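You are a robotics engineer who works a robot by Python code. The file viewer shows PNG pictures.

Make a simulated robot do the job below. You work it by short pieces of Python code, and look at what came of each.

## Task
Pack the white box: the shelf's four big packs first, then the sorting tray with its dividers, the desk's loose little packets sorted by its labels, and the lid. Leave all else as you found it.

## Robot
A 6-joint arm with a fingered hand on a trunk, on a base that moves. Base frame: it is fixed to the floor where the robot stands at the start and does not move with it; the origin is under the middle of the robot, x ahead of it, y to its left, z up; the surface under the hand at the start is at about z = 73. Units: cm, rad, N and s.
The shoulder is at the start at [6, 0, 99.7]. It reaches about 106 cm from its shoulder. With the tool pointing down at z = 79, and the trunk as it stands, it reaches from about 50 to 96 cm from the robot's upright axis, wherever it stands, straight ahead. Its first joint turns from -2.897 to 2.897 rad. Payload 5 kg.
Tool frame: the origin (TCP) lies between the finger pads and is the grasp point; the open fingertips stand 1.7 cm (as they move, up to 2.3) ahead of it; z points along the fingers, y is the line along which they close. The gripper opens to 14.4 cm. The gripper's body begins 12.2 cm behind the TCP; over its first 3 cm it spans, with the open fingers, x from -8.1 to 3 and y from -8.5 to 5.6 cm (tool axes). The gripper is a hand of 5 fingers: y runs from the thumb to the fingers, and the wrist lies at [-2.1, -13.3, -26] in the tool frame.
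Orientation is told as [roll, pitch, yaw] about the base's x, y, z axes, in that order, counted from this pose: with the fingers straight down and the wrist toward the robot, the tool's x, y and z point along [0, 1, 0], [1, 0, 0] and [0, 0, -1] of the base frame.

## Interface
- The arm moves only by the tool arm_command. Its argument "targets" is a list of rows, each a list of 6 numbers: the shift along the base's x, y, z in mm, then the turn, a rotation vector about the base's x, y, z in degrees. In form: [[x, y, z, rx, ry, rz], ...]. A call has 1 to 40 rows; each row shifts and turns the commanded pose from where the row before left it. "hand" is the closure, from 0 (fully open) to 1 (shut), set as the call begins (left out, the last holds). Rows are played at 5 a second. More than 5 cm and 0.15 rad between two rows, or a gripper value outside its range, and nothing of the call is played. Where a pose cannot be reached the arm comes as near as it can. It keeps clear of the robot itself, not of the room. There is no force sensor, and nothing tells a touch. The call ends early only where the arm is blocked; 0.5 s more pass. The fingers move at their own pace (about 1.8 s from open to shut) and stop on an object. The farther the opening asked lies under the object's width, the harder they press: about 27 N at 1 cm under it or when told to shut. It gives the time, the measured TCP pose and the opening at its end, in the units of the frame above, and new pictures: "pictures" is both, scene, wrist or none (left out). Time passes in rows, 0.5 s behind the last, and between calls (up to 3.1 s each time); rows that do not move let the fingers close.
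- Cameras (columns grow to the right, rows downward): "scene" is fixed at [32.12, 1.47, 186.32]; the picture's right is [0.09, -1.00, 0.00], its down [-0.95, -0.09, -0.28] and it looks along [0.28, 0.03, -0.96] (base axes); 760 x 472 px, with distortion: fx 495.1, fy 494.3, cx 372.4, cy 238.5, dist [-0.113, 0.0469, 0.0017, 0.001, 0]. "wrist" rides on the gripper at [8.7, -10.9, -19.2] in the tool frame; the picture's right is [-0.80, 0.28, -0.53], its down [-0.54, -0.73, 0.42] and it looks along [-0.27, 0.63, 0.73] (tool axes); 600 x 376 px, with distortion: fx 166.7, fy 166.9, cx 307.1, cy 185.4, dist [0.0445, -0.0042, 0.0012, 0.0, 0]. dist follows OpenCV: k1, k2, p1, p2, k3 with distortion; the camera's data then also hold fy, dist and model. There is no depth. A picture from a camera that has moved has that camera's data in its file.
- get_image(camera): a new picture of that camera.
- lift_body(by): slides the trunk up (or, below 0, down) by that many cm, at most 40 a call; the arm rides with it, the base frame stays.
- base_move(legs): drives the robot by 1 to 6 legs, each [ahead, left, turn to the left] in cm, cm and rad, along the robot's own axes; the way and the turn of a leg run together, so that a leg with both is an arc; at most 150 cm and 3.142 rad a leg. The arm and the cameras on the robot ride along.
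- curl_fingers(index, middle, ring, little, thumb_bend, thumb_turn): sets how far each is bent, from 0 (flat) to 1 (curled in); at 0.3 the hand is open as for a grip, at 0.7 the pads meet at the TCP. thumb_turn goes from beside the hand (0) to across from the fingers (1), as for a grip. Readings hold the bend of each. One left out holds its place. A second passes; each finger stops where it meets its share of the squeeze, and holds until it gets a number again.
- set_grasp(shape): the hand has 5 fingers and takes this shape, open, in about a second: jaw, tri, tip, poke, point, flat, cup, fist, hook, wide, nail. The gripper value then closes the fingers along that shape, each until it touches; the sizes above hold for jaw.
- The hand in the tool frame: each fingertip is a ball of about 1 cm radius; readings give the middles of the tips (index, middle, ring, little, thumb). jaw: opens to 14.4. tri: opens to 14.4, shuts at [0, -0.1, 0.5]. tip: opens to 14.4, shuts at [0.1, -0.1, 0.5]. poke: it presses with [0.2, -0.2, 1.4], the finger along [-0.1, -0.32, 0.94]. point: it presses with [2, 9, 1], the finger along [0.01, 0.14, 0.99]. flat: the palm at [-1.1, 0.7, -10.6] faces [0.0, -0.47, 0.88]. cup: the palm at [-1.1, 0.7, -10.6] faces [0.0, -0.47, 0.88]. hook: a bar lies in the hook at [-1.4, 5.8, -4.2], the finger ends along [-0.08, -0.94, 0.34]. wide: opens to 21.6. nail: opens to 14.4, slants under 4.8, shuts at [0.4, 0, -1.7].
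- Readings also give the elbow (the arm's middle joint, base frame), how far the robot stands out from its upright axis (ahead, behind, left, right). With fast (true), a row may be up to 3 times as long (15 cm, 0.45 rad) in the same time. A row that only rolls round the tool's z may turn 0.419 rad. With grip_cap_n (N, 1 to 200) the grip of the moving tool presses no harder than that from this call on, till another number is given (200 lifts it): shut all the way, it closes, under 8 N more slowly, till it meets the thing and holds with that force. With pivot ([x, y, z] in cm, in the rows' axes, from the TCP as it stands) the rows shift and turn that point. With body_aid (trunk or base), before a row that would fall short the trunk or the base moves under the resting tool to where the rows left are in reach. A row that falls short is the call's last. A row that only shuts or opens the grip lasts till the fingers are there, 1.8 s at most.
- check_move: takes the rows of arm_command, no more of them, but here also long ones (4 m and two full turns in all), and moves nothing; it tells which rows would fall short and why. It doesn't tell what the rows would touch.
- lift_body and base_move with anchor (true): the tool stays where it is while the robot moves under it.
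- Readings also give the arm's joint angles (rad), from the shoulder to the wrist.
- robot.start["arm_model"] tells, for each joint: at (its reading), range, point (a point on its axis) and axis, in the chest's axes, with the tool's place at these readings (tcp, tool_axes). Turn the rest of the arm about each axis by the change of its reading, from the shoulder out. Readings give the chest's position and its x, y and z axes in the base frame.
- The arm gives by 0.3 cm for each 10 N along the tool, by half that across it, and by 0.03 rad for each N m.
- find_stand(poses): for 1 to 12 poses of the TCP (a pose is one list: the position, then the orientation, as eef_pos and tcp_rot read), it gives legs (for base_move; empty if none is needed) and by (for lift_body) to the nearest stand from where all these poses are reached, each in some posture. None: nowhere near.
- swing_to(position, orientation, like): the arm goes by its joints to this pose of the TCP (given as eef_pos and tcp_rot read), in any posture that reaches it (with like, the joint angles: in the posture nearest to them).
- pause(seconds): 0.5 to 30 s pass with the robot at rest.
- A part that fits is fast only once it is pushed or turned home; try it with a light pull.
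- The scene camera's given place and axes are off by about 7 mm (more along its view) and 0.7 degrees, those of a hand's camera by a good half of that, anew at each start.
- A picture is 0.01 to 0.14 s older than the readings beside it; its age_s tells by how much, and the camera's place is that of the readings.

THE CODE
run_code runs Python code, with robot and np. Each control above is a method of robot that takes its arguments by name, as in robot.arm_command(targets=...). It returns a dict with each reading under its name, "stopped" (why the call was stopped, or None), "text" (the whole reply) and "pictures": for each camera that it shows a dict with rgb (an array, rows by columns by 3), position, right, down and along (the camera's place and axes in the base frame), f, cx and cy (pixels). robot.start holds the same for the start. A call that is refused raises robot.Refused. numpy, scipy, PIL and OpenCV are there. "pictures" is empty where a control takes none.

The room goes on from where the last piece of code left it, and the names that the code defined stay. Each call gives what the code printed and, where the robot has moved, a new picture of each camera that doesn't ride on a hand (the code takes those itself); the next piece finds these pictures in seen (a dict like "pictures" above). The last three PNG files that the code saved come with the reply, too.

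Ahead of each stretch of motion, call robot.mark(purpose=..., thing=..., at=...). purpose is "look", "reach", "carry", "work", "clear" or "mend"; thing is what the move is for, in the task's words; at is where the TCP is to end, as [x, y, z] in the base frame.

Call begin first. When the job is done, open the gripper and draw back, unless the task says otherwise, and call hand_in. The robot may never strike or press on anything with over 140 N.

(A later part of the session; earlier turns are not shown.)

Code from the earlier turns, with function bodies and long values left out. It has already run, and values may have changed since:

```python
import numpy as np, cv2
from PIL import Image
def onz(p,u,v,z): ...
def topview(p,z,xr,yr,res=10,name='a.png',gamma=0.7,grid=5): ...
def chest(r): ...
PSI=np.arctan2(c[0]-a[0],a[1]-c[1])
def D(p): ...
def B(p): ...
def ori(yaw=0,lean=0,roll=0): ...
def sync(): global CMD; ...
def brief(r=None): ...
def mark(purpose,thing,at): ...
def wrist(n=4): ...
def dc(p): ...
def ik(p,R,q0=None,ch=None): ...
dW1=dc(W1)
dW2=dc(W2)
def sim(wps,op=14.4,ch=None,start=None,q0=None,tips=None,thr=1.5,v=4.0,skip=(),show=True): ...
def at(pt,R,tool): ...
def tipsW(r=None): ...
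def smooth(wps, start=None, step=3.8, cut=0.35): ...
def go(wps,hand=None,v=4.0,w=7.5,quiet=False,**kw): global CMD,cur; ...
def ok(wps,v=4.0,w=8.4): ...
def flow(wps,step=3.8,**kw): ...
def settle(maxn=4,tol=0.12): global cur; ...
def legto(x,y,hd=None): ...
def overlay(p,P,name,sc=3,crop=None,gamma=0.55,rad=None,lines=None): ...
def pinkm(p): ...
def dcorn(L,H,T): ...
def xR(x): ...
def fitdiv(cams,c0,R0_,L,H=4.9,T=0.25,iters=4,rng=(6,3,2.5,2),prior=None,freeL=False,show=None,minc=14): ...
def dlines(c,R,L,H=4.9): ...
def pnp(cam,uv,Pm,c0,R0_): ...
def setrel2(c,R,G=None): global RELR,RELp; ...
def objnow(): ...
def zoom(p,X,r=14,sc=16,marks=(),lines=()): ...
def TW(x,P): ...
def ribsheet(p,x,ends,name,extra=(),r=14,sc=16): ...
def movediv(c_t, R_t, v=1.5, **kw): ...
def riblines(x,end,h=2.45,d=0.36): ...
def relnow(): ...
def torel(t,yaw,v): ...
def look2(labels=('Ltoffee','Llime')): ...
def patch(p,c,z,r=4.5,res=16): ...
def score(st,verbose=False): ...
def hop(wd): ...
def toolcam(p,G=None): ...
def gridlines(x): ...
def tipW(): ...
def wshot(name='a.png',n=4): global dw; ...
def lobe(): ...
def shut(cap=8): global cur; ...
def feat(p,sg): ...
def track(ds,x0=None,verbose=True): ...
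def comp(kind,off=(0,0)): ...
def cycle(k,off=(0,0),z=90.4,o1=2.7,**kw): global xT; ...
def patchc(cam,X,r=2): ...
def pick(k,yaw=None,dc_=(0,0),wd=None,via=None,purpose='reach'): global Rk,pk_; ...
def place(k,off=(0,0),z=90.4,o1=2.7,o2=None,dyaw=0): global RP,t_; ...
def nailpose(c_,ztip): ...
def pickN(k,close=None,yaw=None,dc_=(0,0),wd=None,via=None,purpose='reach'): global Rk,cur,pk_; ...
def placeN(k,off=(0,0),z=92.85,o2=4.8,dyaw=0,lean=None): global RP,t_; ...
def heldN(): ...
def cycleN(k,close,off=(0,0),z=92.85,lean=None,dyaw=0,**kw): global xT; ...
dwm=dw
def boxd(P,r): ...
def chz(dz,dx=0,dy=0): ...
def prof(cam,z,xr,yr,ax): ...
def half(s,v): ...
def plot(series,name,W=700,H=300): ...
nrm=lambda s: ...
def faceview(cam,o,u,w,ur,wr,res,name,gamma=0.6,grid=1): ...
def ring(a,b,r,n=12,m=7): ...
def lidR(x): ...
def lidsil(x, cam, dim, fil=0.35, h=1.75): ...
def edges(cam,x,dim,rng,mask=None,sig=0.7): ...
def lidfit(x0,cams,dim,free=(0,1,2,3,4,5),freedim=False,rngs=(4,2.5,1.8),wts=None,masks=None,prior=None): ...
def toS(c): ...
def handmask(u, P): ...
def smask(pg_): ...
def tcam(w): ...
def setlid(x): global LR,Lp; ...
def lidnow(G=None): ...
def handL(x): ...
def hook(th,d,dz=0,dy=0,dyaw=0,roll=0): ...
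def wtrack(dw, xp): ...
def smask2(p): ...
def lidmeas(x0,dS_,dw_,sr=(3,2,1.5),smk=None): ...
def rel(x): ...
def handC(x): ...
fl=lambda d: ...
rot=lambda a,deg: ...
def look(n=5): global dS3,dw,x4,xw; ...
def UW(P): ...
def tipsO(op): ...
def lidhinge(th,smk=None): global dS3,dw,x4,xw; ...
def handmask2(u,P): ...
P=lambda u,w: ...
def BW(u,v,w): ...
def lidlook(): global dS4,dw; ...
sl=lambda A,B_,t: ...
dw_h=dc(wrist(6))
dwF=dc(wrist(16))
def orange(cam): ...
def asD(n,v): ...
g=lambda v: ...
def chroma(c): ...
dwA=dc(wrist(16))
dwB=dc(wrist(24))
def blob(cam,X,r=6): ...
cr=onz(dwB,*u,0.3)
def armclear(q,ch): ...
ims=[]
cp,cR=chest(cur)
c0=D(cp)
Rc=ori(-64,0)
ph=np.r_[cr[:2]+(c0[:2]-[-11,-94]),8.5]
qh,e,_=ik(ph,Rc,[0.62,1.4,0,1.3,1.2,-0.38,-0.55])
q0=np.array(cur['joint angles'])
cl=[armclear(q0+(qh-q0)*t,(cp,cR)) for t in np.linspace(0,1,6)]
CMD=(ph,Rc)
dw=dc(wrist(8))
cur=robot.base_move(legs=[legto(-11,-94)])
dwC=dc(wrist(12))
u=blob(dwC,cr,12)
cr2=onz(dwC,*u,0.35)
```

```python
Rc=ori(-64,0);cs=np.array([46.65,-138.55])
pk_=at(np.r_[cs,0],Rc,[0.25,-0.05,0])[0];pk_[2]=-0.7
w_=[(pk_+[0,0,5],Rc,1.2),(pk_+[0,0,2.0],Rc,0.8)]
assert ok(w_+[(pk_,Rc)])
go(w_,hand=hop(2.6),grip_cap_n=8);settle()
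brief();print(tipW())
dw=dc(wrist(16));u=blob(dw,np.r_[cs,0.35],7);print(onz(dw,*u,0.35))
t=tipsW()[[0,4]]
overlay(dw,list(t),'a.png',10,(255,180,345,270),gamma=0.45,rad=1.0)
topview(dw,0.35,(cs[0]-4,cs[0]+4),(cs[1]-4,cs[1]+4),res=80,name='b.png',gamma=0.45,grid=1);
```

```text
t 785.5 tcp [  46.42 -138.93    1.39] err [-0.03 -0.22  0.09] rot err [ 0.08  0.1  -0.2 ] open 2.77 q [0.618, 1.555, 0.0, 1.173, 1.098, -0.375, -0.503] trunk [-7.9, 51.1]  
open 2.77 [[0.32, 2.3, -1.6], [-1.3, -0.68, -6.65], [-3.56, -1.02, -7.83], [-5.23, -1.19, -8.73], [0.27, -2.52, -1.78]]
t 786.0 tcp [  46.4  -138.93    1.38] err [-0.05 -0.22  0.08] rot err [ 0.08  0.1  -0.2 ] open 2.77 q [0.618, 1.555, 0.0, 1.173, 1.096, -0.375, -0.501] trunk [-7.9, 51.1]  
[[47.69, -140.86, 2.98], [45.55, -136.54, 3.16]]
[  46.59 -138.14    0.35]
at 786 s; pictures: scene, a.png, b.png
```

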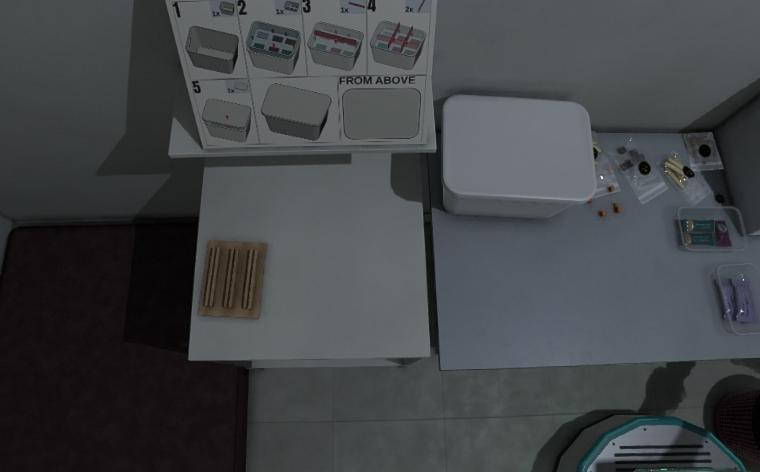

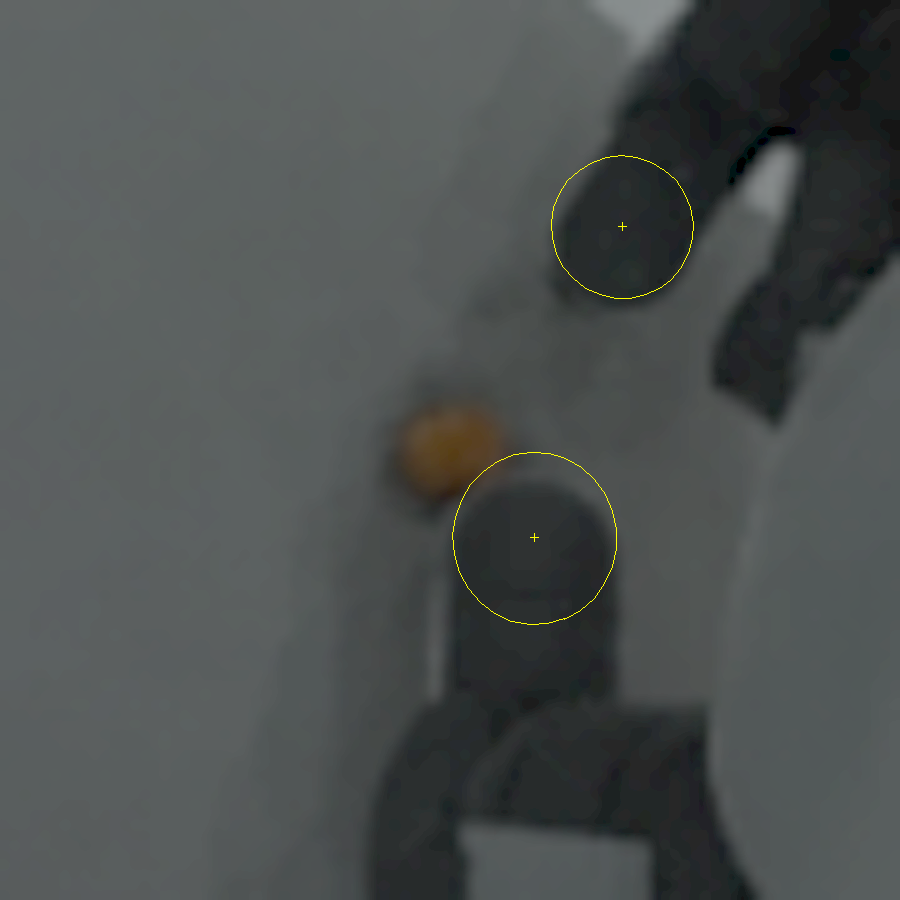

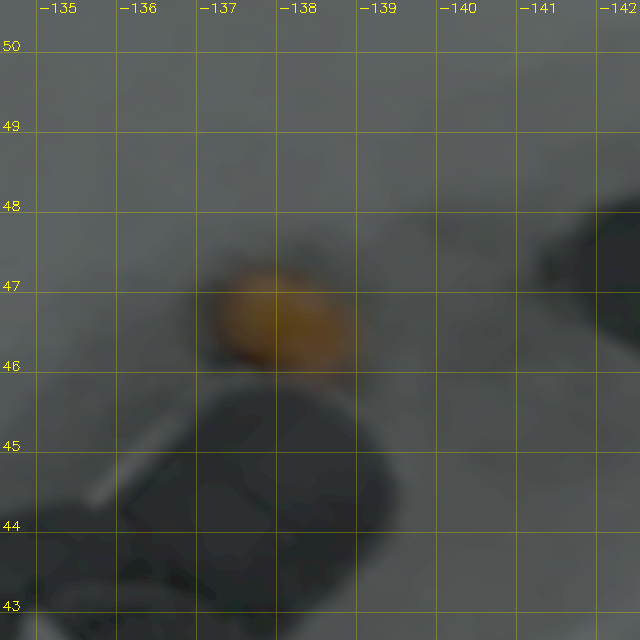

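```python
b_=CMD[0]+[0.1,0.13,0];b_[2]=-0.85
go([(b_+[0,0,0.9],Rc,0.7),(b_,Rc,0.45)]);print(cur['fingertips'],tipW())
dw=dc(wrist(10));overlay(dw,list(tipsW()[[0,4]]),'a.png',10,(255,180,345,270),gamma=0.45)
```

```text
t 787.5 tcp [  46.38 -138.7    -0.5 ] err [-0.17 -0.13  0.35] rot err [ 0.08  0.1  -0.2 ] open 2.77 q [0.616, 1.618, 0.0, 1.101, 1.119, -0.372, -0.524] trunk [-7.9, 51.1]  
[[0.29, 2.34, -1.67], [-1.3, -0.68, -6.65], [-3.56, -1.02, -7.83], [-5.23, -1.19, -8.73], [0.27, -2.52, -1.78]] [[47.66, -140.68, 1.17], [45.53, -136.32, 1.28]]
at 787 s; pictures: scene, a.png
```

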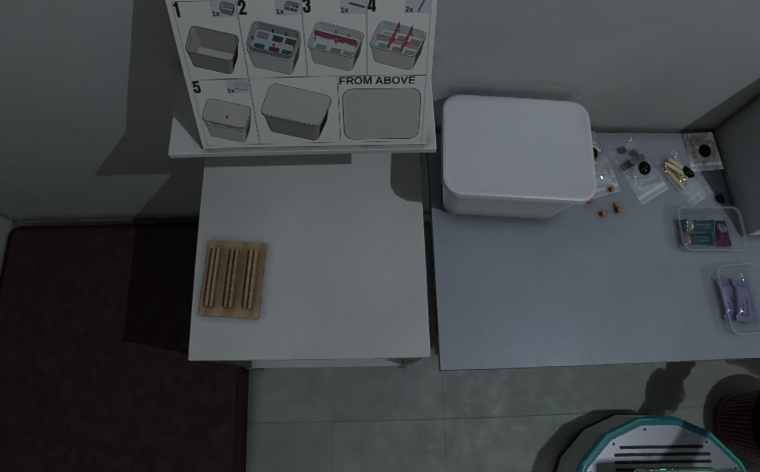

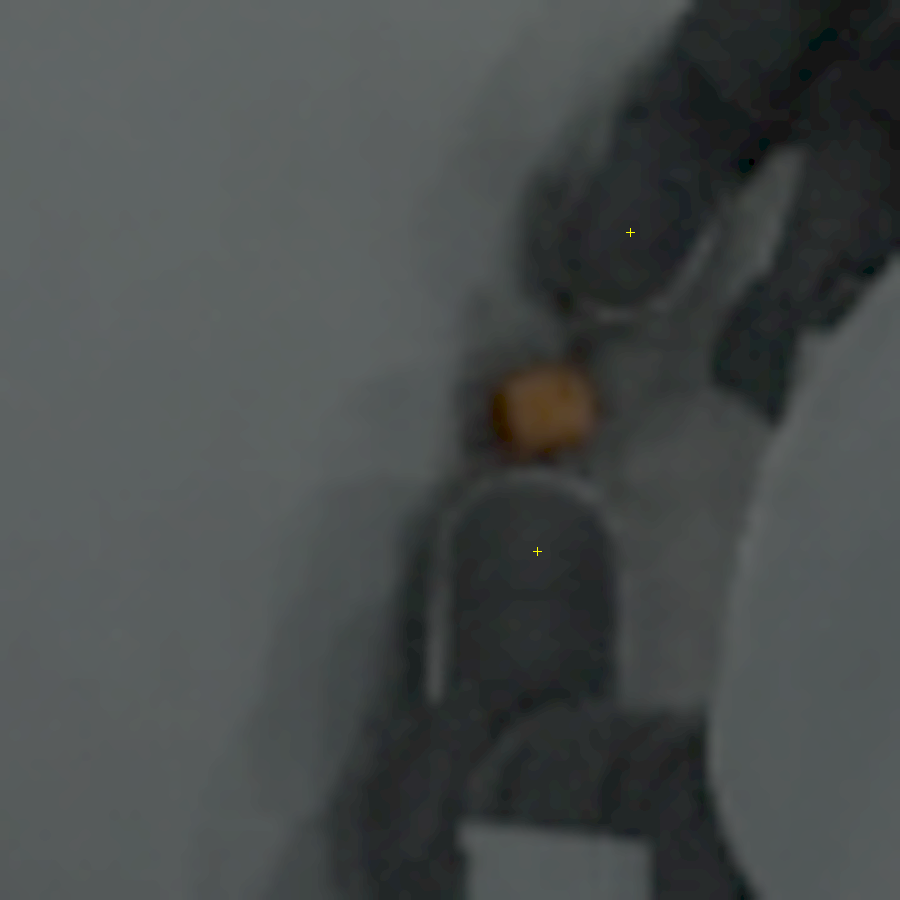

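```python
go([(None,None)]*6,hand=1.0,grip_cap_n=5);print(cur['fingertips'][0],cur['fingertips'][4])
dw=dc(wrist(8));overlay(dw,[],'a.png',10,(255,180,345,270),gamma=0.45)
mark('mend','orange sweet on the floor',[47.6,-107,72.6])
go([(b_+[0,0,3.2],Rc,0.8),(b_+[0,0,9.3],Rc,1.6)]);print(cur['fingertips'][0],cur['fingertips'][4])
dw=dc(wrist(10));overlay(dw,[],'b.png',10,(255,180,345,270),gamma=0.45)
```

```text
t 789.8 tcp [  46.33 -138.67   -0.52] err [-0.22 -0.09  0.33] rot err [ 0.08  0.1  -0.2 ] open 0.71 q [0.616, 1.618, 0.0, 1.103, 1.117, -0.372, -0.524] trunk [-7.9, 51.1]  
[0.47, 1.21, -1.6] [0.33, -1.53, -1.78]
t 791.9 tcp [  46.56 -138.68    8.7 ] err [ 0.01 -0.11  0.25] rot err [ 0.08  0.1  -0.2 ] open 0.64 q [0.616, 1.353, 0.0, 1.374, 1.101, -0.375, -0.504] trunk [-7.9, 51.1]  
[0.54, 1.07, -1.57] [0.33, -1.53, -1.78]
at 792 s; pictures: scene, a.png, b.png
```

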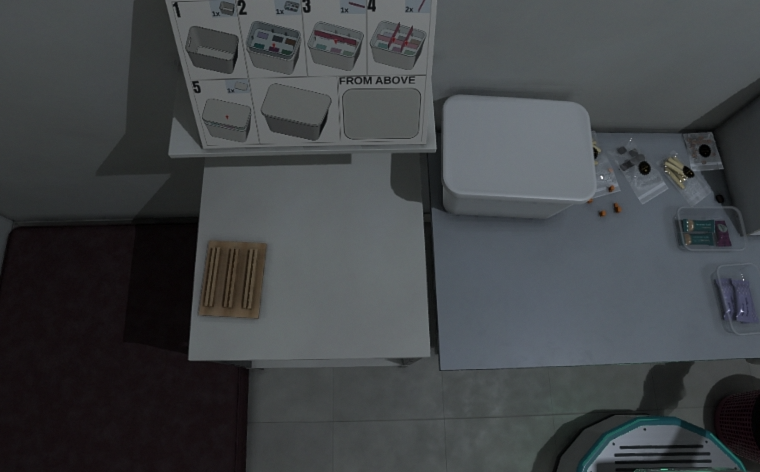

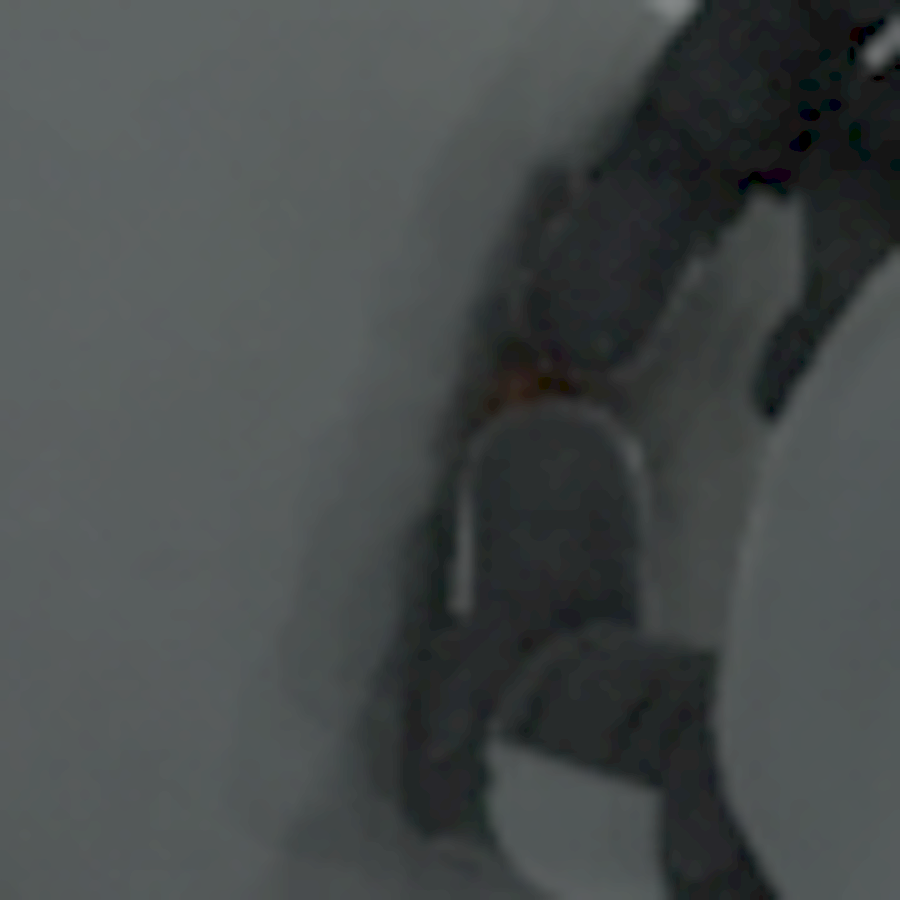

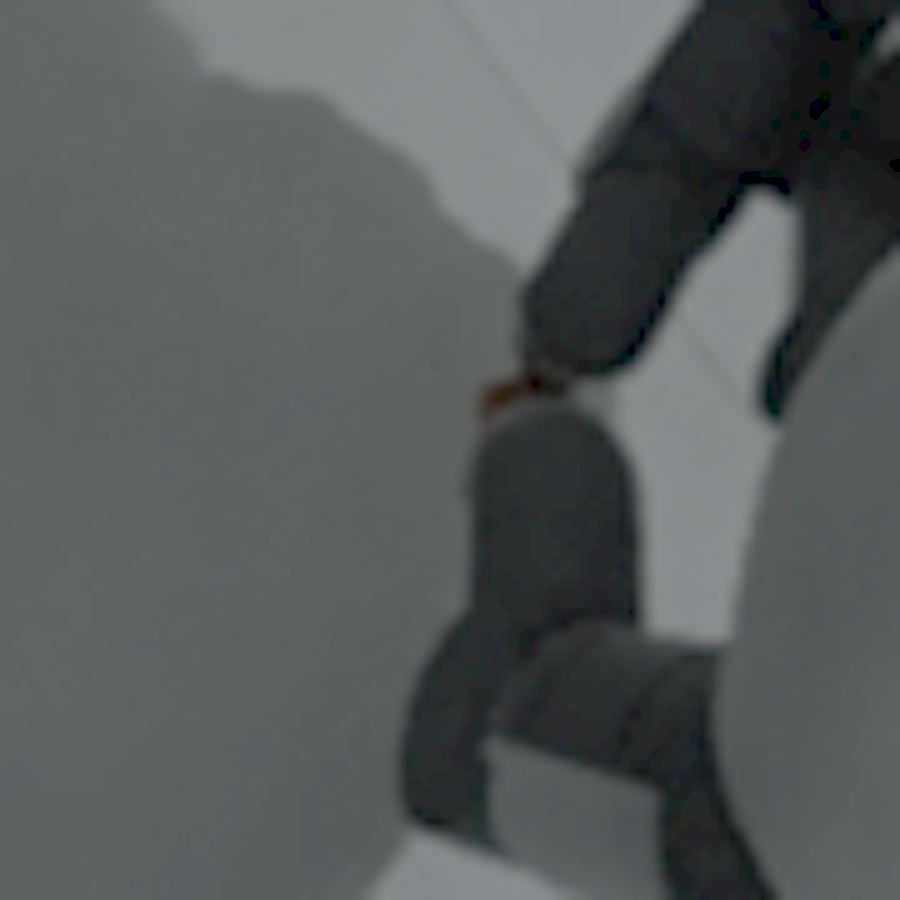

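```python
cp,cR=chest(cur);ch=(cp,cR);q0=np.array(cur['joint angles'])
Rp=ori(-80,0);pp=at([48.5,-108.2,0],Rp,[0.4,-0.15,0])[0];pp[2]=72.5
def seg(qa,qb,n=14):
    cl=[armclear(qa+(qb-qa)*t,ch) for t in np.linspace(0,1,n)];return {k:min(c_[1][k] for c_ in cl) for k in cl[0][1]},[c_[0].tolist() for c_ in cl[::4]]
best=[]
for p1 in ([36,-128,30],[33,-122,30],[30,-120,34],[28,-118,36],[34,-125,26]):
    q1,e,_=ik(np.array(p1,float),ori(-64,0),q0)
    for p2 in ([24,-135,80],[20,-138,78],[26,-130,82],[16,-138,76]):
        q2,e2,_=ik(np.array(p2,float),ori(-75,0),[0.8,0,0,1.7,-0.6,1.1,0.2])
        a=seg(q0,q1)[0];b=seg(q1,q2)[0];best.append((min(min(a.values()),min(b.values())),p1,p2,q1.round(2),q2.round(2),a,b,e,e2))
best.sort(key=lambda x:-x[0])
for b in best[:4]: print(b)
for p2 in ([24,-135,80],[16,-138,76]):
    q2,e2,_=ik(np.array(p2,float),ori(-75,0),[0.8,0,0,1.7,-0.6,1.1,0.2]);print('direct',seg(q0,q2))
print(ik(pp,Rp,[0.3,0.2,0,1.6,-0.9,1.3,0.8])[:2])
```

```text
(-1.8, [30, -120, 34], [16, -138, 76], array([ 0.46,  0.37,  0.  ,  2.5 ,  1.07, -0.52, -0.23]), array([ 1.07, -0.28,  0.  ,  1.94, -0.42,  0.99,  0.  ]), {'desk': 1.6, 'foot': 9.0, 'leg': 17.4, 'basket': 6.4}, {'desk': -1.8, 'foot': 33.5, 'leg': 27.0, 'basket': 10.4}, 2.148879306590789e-12, 4.0036270019609263e-11)
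(-2.2, [28, -118, 36], [16, -138, 76], array([ 0.43,  0.27,  0.  ,  2.57,  1.19, -0.5 , -0.34]), array([ 1.07, -0.28,  0.  ,  1.94, -0.42,  0.99,  0.  ]), {'desk': 1.3, 'foot': 9.0, 'leg': 17.4, 'basket': 6.4}, {'desk': -2.2, 'foot': 36.0, 'leg': 27.0, 'basket': 12.3}, 0.547416395532058, 4.0036270019609263e-11)
(-2.9, [34, -125, 26], [16, -138, 76], array([ 0.53,  0.7 ,  0.  ,  2.26,  0.88, -0.57, -0.06]), array([ 1.07, -0.28,  0.  ,  1.94, -0.42,  0.99,  0.  ]), {'desk': 2.8, 'foot': 9.0, 'leg': 17.4, 'basket': 3.4}, {'desk': -2.9, 'foot': 24.6, 'leg': 25.9, 'basket': 3.7}, 8.013846167617959e-14, 4.0036270019609263e-11)
(-3.3, [33, -122, 30], [16, -138, 76], array([ 0.47,  0.55,  0.  ,  2.37,  1.  , -0.55, -0.15]), array([ 1.07, -0.28,  0.  ,  1.94, -0.42,  0.99,  0.  ]), {'desk': 2.0, 'foot': 9.0, 'leg': 17.4, 'basket': 5.7}, {'desk': -3.3, 'foot': 28.7, 'leg': 25.4, 'basket': 7.6}, 6.379949271629444e-14, 4.0036270019609263e-11)
direct ({'desk': -7.1, 'foot': 9.0, 'leg': 14.9, 'basket': 6.4}, [[46.5, -138.8, 8.7], [55.2, -140.7, 35.5], [47.4, -139.2, 58.6], [29.4, -136.2, 76.3]])
direct ({'desk': -4.6, 'foot': 9.0, 'leg': 16.7, 'basket': 6.4}, [[46.5, -138.8, 8.7], [50.5, -144.8, 35.2], [40.0, -145.0, 57.6], [21.2, -140.1, 73.1]])
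(array([-0.01,  0.11,  0.  ,  1.63, -1.12,  1.56,  1.05]), 1.2579500435232305e-13)
at 792 s; pictures: none, as the robot has not moved
```

```python
best=[]
for p1 in ([46,-146,22],[44,-148,26],[41,-150,30],[38,-151,33],[44,-152,28]):
  for y1 in (-64,-75):
    q1,e,_=ik(np.array(p1,float),ori(y1,0),q0)
    for p2 in ([24,-146,79],[18,-146,78],[28,-150,80],[22,-154,78]):
        q2,e2,_=ik(np.array(p2,float),ori(-78,0),[0.8,0,0,1.7,-0.6,1.1,0.2])
        a=seg(q0,q1,8)[0];b=seg(q1,q2,12)[0];best.append((min(min(a.values()),min(b.values())),p1,y1,p2,q1.round(2),q2.round(2),a,b))
best.sort(key=lambda x:-x[0])
for b in best[:5]: print(b)
```

```text
(-0.2, [38, -151, 33], -75, [22, -154, 78], array([ 0.83,  0.84,  0.  ,  1.6 ,  2.03, -0.32, -1.52]), array([ 1.09,  0.21,  0.  ,  1.37, -0.47,  1.09, -0.  ]), {'desk': 1.0, 'foot': 9.0, 'leg': 17.4, 'basket': 4.7}, {'desk': -0.2, 'foot': 36.2, 'leg': 24.7, 'basket': 8.3})
(-0.7, [38, -151, 33], -64, [22, -154, 78], array([ 0.87,  0.83,  0.  ,  1.62,  2.07, -0.16, -1.83]), array([ 1.09,  0.21,  0.  ,  1.37, -0.47,  1.09, -0.  ]), {'desk': 2.7, 'foot': 9.0, 'leg': 17.4, 'basket': 4.3}, {'desk': -0.7, 'foot': 36.4, 'leg': 27.0, 'basket': 8.0})
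(-0.8, [44, -152, 28], -64, [22, -154, 78], array([ 0.81,  1.03,  0.  ,  1.38,  2.19, -0.22, -1.87]), array([ 1.09,  0.21,  0.  ,  1.37, -0.47,  1.09, -0.  ]), {'desk': 1.0, 'foot': 9.0, 'leg': 17.4, 'basket': 5.3}, {'desk': -0.8, 'foot': 32.2, 'leg': 21.6, 'basket': 11.7})
(-0.9, [44, -152, 28], -64, [18, -146, 78], array([ 0.81,  1.03,  0.  ,  1.38,  2.19, -0.22, -1.87]), array([ 1.1 , -0.05,  0.  ,  1.68, -0.45,  1.04,  0.02]), {'desk': 1.0, 'foot': 9.0, 'leg': 17.4, 'basket': 5.3}, {'desk': -0.9, 'foot': 32.2, 'leg': 21.6, 'basket': 11.7})
(-1.1, [41, -150, 30], -64, [22, -154, 78], array([ 0.82,  0.91,  0.  ,  1.55,  1.92, -0.18, -1.62]), array([ 1.09,  0.21,  0.  ,  1.37, -0.47,  1.09, -0.  ]), {'desk': 1.9, 'foot': 9.0, 'leg': 17.4, 'basket': 4.8}, {'desk': -1.1, 'foot': 32.9, 'leg': 23.8, 'basket': 9.2})
at 792 s; pictures: none, as the robot has not moved
```

```python
def pathclear(wps,q):
    sw=smooth(wps,None,3.0);o=[];m6=9;mdq=0
    for w_ in sw:
        qn,e,_=ik(w_[0],w_[1],q);mdq=max(mdq,abs(qn-q).max());q=qn;o.append(armclear(q,ch)[1]);m6=min(m6,abs(q[5]));assert e<0.1
    return sw,q,{k:min(x[k] for x in o) for k in o[0]},round(m6,2),round(mdq,2)
wO=[(np.array([45,-143,19.]),ori(-66,2)),(np.array([37,-149,34.]),ori(-70,10)),(np.array([20,-153,40.]),ori(-74,20))]
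swO,q1,*r=pathclear(wO,q0);print(q1.round(2),r,len(swO),ok(swO))
for p2 in ([22,-146,79],[24,-140,79],[22,-152,79]):
    q2,e2,_=ik(np.array(p2,float),ori(-78,0),[0.8,0,0,1.7,-0.6,1.1,0.2]);print(p2,q2.round(2),seg(q1,q2))
```

```text
[ 1.12  0.54  0.    2.16  0.39 -0.65  0.06] [{'desk': 2.8, 'foot': 11.4, 'leg': 17.8, 'basket': 5.2}, np.float64(0.36), np.float64(0.1)] 16 True
[22, -146, 79] [ 1.02  0.01  0.    1.59 -0.52  1.09  0.09] ({'desk': 4.9, 'foot': 48.3, 'leg': 39.1, 'basket': 10.3}, [[20.0, -153.0, 40.0], [26.2, -153.7, 50.0], [27.1, -151.9, 62.1], [23.4, -147.6, 75.5]])
[24, -140, 79] [ 0.9  -0.11  0.    1.71 -0.61  1.12  0.22] ({'desk': 3.7, 'foot': 48.3, 'leg': 37.2, 'basket': 10.3}, [[20.0, -153.0, 40.0], [27.8, -151.3, 50.3], [29.3, -147.3, 62.4], [25.5, -141.7, 75.6]])
[22, -152, 79] [ 1.08  0.16  0.    1.41 -0.48  1.11  0.01] ({'desk': 5.3, 'foot': 48.3, 'leg': 39.9, 'basket': 10.3}, [[20.0, -153.0, 40.0], [25.8, -155.9, 49.5], [26.6, -156.1, 61.5], [23.2, -153.3, 75.4]])
at 792 s; pictures: scene
```

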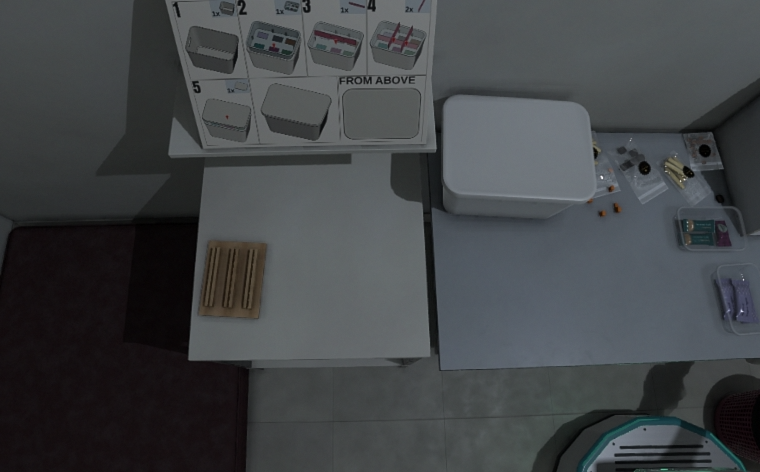

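```python
go(swO,w=8.4)
p2=np.array([22,-146,79.]);R2=ori(-78,0);q2,_,_=ik(p2,R2,[0.8,0,0,1.7,-0.6,1.1,0.2])
cur=robot.swing_to(position=[float(x) for x in B(p2)],orientation=[0.,0.,float(np.radians(-78)+PSI)],like=[float(x) for x in q2]);CMD=(p2,R2);brief();sync()
dw=dc(wrist(6));overlay(dw,[],'a.png',10,(255,180,345,270),gamma=0.45)
assert cur['opening']>0.3
w_=[(np.array([42,-120,79.]),Rp),(pp+[0,0,4.5],Rp),(pp+[0,0,1.6],Rp)]
sim(w_,tips=[[0.4,1.2,-1.6],[-1.2,-0.64,-6.68],[-3.5,-0.98,-7.91],[-5.18,-1.04,-8.82],[0.3,-1.5,-1.7]],thr=3,skip=('tub2',))
flow(w_,step=3.0)
dw=dc(wrist(8));overlay(dw,[],'b.png',5,(200,150,380,330),gamma=0.5);print(tipW())
```

```text
t 795.7 tcp [  19.8  -153.05   40.08] err [-0.2  -0.05  0.08] rot err [ 0.02 -0.05  0.2 ] open 0.64 q [1.124, 0.536, 0.0, 2.161, 0.363, -0.646, 0.07] trunk [-7.9, 51.1]  
Traceback (most recent call last):
  File "code281", line 3, in <module>
    cur=robot.swing_to(position=[float(x) for x in B(p2)],orientation=[0.,0.,float(np.radians(-78)+PSI)],like=[float(x) for x in q2]);CMD=(p2,R2);brief();sync()
Refused: it found no way there; nothing moved
at 796 s; pictures: scene
```

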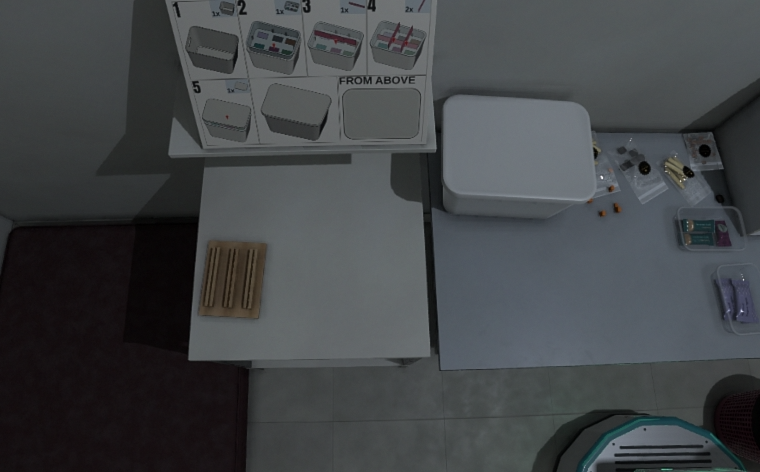

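```python
print(armclear(np.array(cur['joint angles']),(cp+[0,0,22],cR)),armclear(np.array(cur['joint angles']),(cp+[0,0,10],cR)))
cur=robot.lift_body(by=22);sync();brief();cp,cR=chest(cur);ch=(cp,cR)
dw=dc(wrist(6));overlay(dw,[],'a.png',10,(255,180,345,270),gamma=0.45)
q1=np.array(cur['joint angles'])
for p2 in ([20,-153,80],[22,-146,80],[16,-156,80]):
    p2=np.array(p2,float);R2=ori(-78,0);q2,_,_=ik(p2,R2,[0.8,0,0,1.7,-0.6,1.1,0.2]);print(p2,q2.round(2),seg(q1,q2)[0])
    try:
        cur=robot.swing_to(position=[float(x) for x in B(p2)],orientation=[0.,0.,float(np.radians(-78)+PSI)],like=[float(x) for x in q2]);CMD=(p2,R2);brief();sync();break
    except robot.Refused as ex: print('refused',ex)
dw=dc(wrist(6));overlay(dw,[],'b.png',10,(255,180,345,270),gamma=0.45)
```

```text
(array([  19.8, -153.1,   62.1]), {'desk': 10.7, 'foot': 66.7, 'leg': 44.2, 'basket': 32.5}) (array([  19.8, -153.1,   50.1]), {'desk': 10.2, 'foot': 56.5, 'leg': 43.8, 'basket': 20.5})
t 798.9 tcp [  19.86 -153.14   61.96] err [0. 0. 0.] rot err [0. 0. 0.] open 0.64 q [1.122, 0.534, 0.0, 2.159, 0.368, -0.641, 0.063] trunk [-29.9, 29.1]  
[  20. -153.   80.] [ 1.12  0.26  0.    1.81 -0.42  0.53  0.29] {'desk': 10.7, 'foot': 66.7, 'leg': 43.8, 'basket': 32.4}
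refused it found no way there; nothing moved
[  22. -146.   80.] [ 1.01  0.12  0.    1.99 -0.57  0.52  0.51] {'desk': 10.7, 'foot': 66.7, 'leg': 43.3, 'basket': 32.4}
refused it found no way there; nothing moved
[  16. -156.   80.] [ 1.21  0.29  0.    1.76 -0.29  0.52  0.1 ] {'desk': 10.7, 'foot': 66.7, 'leg': 44.1, 'basket': 32.4}
refused it found no way there; nothing moved
at 799 s; pictures: scene, a.png, b.png
```

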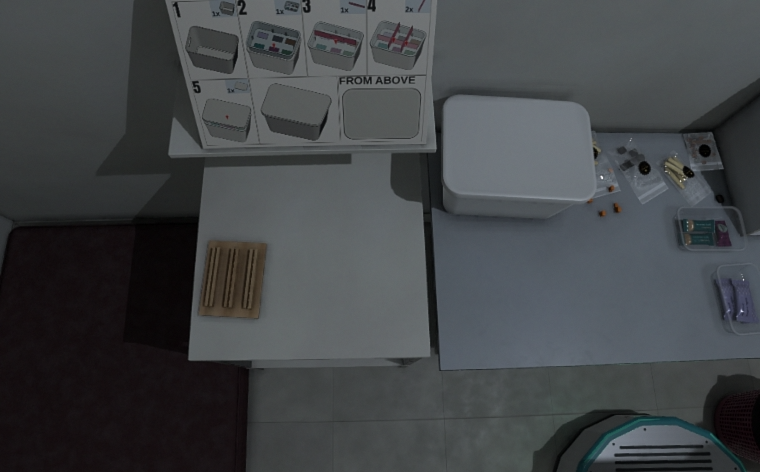

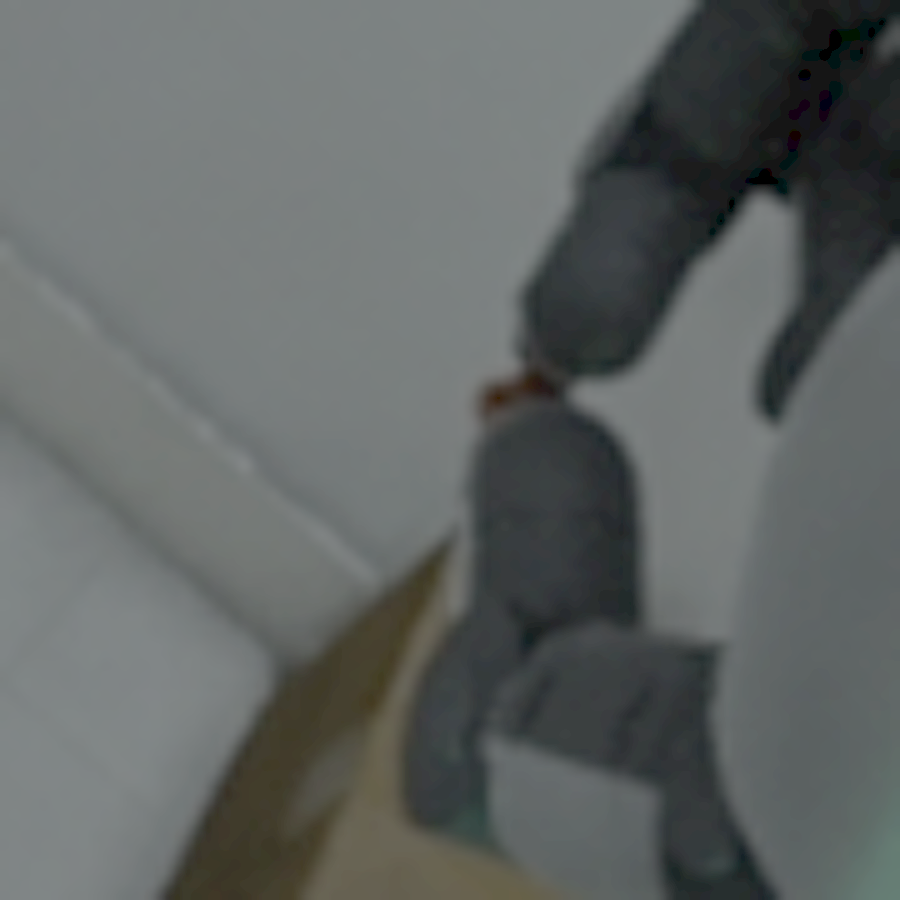

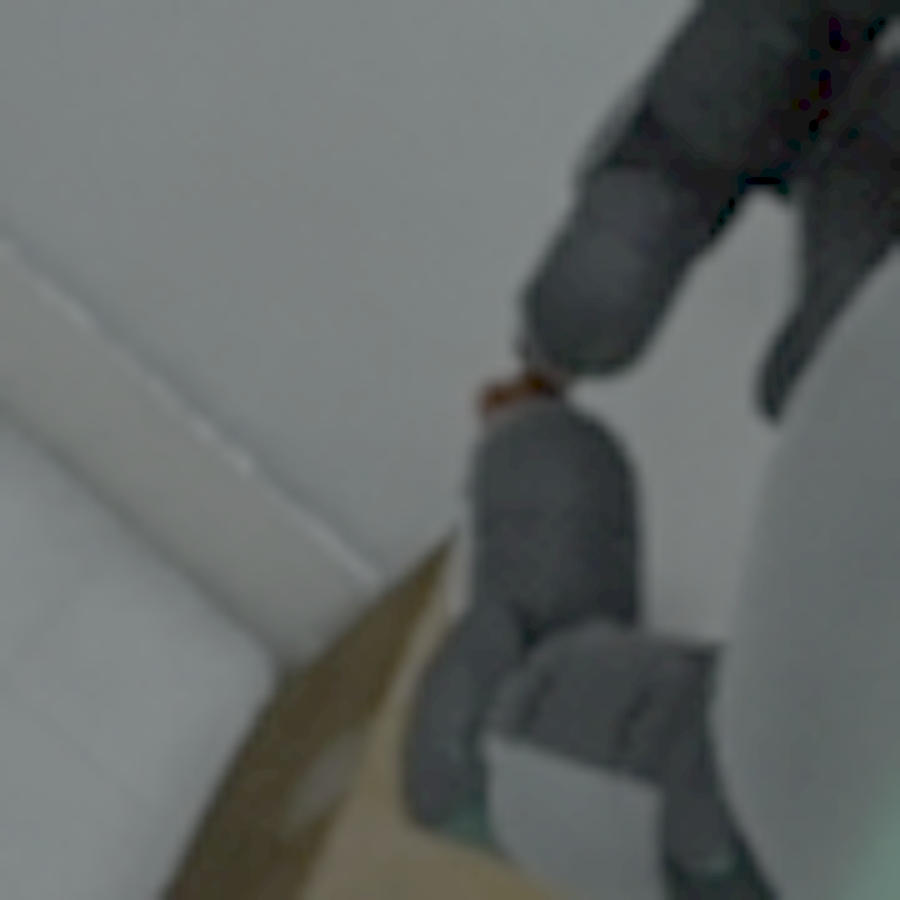

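```python
q1=np.array(cur['joint angles'])
print(ik(pp,Rp,[0,0.2,0,1.9,2.2,-1.2,-1.5])[:2])
for dzz in (0,10):
    print(dzz,ik(pp,Rp,[0,0.2,0,1.9,2.2,-1.2,-1.5],(cp+[0,0,dzz],cR))[:2])
def pathq(wps,q):
    sw=smooth(wps,None,3.0)
    for i,w_ in enumerate(sw):
        q,e,_=ik(w_[0],w_[1],q)
        if i%2==0 or i==len(sw)-1: print(w_[0].round(0),q.round(2),round(e,1),armclear(q,ch)[1]['desk'])
    return sw
wU=[(np.array([21,-146,72.]),ori(-85,20)),(np.array([27,-132,80.]),ori(-90,14)),(np.array([43,-115,79.]),ori(-82,3)),(pp+[0,0,4.5],Rp),(pp+[0,0,1.6],Rp)]
swU=pathq(wU,q1);print(ok(swU+[(pp,Rp)]))
```

```text
(array([-0.  ,  0.32,  0.  ,  1.93,  2.61, -1.09, -0.96]), 4.064315496397601e-14)
0 (array([-0.  ,  0.32,  0.  ,  1.93,  2.61, -1.09, -0.96]), 4.064315496397601e-14)
10 (array([-0.  ,  0.5 ,  0.  ,  1.97,  2.42, -0.93, -0.79]), 2.4453694617719823e-14)
[  20. -151.   64.] [ 1.07  0.46  0.    2.21  0.53 -0.62 -0.04] 0.0 10.4
[  21. -148.   69.] [ 0.97  0.3   0.    2.28  0.9  -0.6  -0.3 ] 0.0 11.6
[  22. -144.   73.] [ 0.86  0.15  0.    2.33  1.32 -0.62 -0.58] 0.0 12.6
[  24. -139.   76.] [ 0.73  0.04  0.    2.35  1.69 -0.69 -0.82] 0.0 11.2
[  26. -135.   78.] [ 0.6  -0.04  0.    2.34  2.   -0.81 -0.96] 0.0 10.3
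[  29. -130.   80.] [ 0.46 -0.06  0.    2.3   2.21 -0.93 -1.02] 0.0 9.0
[  33. -126.   80.] [ 0.35 -0.03  0.    2.24  2.34 -1.   -1.03] 0.0 7.2
[  37. -122.   79.] [ 0.25  0.02  0.    2.17  2.45 -1.06 -1.04] 0.0 6.6
[  41. -117.   79.] [ 0.16  0.08  0.    2.08  2.54 -1.1  -1.05] 0.0 6.5
[  45. -113.   78.] [ 0.08  0.16  0.    1.99  2.62 -1.14 -1.05] 0.0 5.8
[  48. -109.   77.] [ 0.    0.25  0.    1.91  2.68 -1.17 -1.02] 0.0 4.3
[  48. -108.   74.] [-0.    0.29  0.    1.92  2.64 -1.12 -0.98] 0.0 1.5
True
at 799 s; pictures: scene
```

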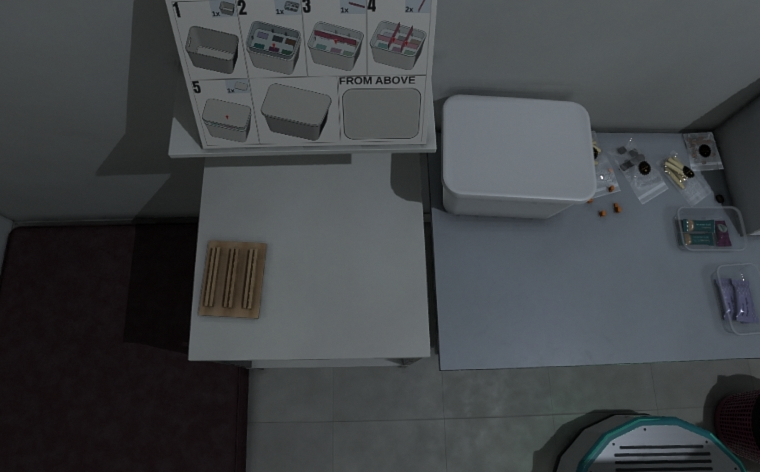

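```python
go(swU,w=8.4);print(tipW())
dw=dc(wrist(8));overlay(dw,[],'b.png',5,(200,150,380,340),gamma=0.5)
topview(dw,73.6,(34,64),(-120,-92),res=24,name='a.png',gamma=0.5,grid=5);
```

```text
t 804.4 tcp [  48.17 -108.38   73.99] err [ 0.04  0.04 -0.11] rot err [-0.14 -0.2  -0.12] open 0.33 q [-0.005, 0.283, 0.0, 1.932, 2.632, -1.115, -0.976] trunk [-29.9, 29.1]  
[[48.89, -109.45, 75.45], [48.25, -106.84, 75.78]]
at 805 s; pictures: scene, b.png, a.png
```

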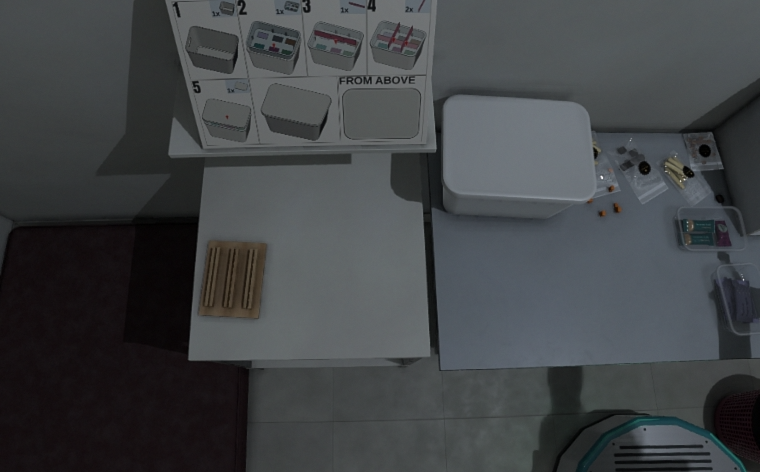

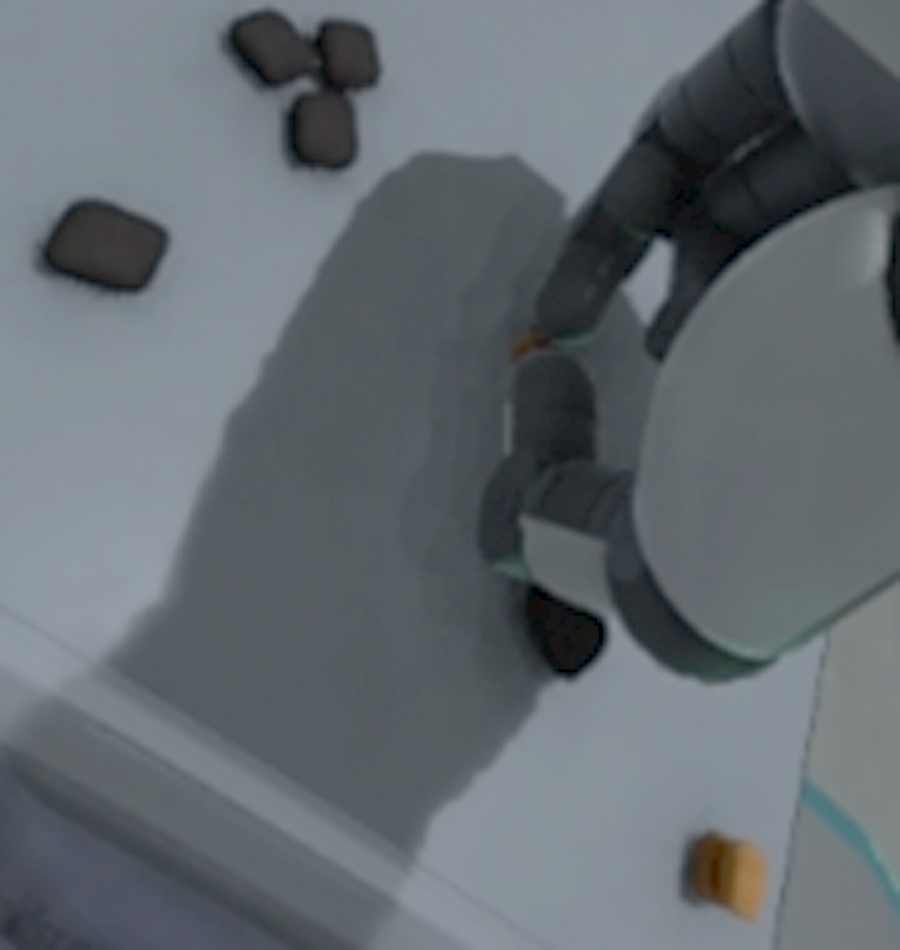

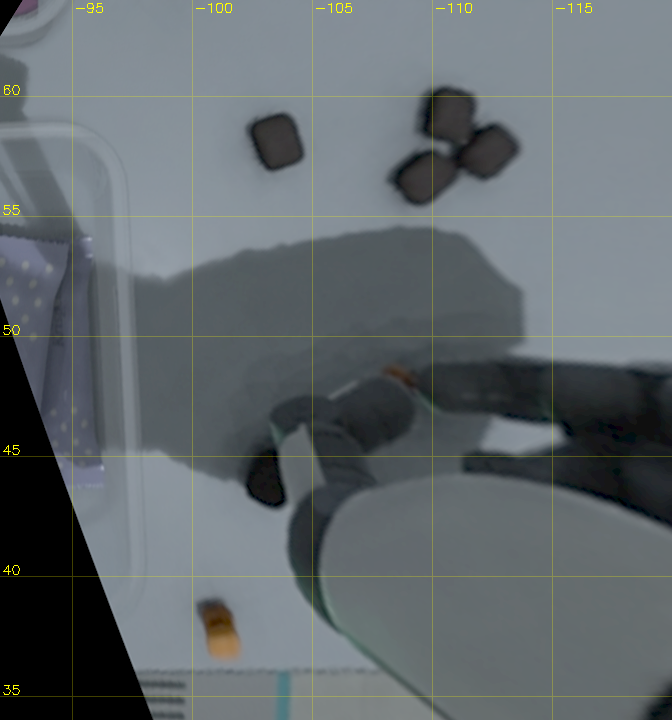

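```python
pd=CMD[0]+[0,0,-1.25]
go([(pd,Rp,0.45)]);print(tipW())
mark('clear','orange sweet',[30,-112,90])
go([(None,None)]*2,hand=hop(2.6),quiet=True);print(cur['opening'])
go([(pd+[0,0,2.4],Rp,0.8),(pd+[0,0,6],Rp,1.8)])
dw=dc(wrist(12));overlay(dw,[],'b.png',5,(200,150,380,340),gamma=0.5)
a=topview(dw,73.5,(42,64),(-116,-98),res=36,name=None,gamma=0.5,grid=2);b=topview(dW2,73.5,(42,64),(-116,-98),res=36,name=None,gamma=0.5,grid=2)
Image.fromarray(np.hstack([a,b])).save('a.png')
```

```text
t 805.6 tcp [  48.29 -108.19   72.82] err [ 0.16  0.22 -0.03] rot err [-0.14 -0.2  -0.12] open 0.27 q [-0.007, 0.305, 0.0, 1.937, 2.611, -1.093, -0.956] trunk [-29.9, 29.1]  
[[49.01, -109.26, 74.28], [48.37, -106.65, 74.61]]
2.66
t 809.5 tcp [  48.01 -108.21   78.72] err [-0.12  0.21 -0.13] rot err [-0.12  0.04 -0.07] open 2.66 q [-0.007, 0.223, 0.0, 1.883, 2.717, -1.216, -1.038] trunk [-29.9, 29.1]
at 809 s; pictures: scene, b.png, a.png
```

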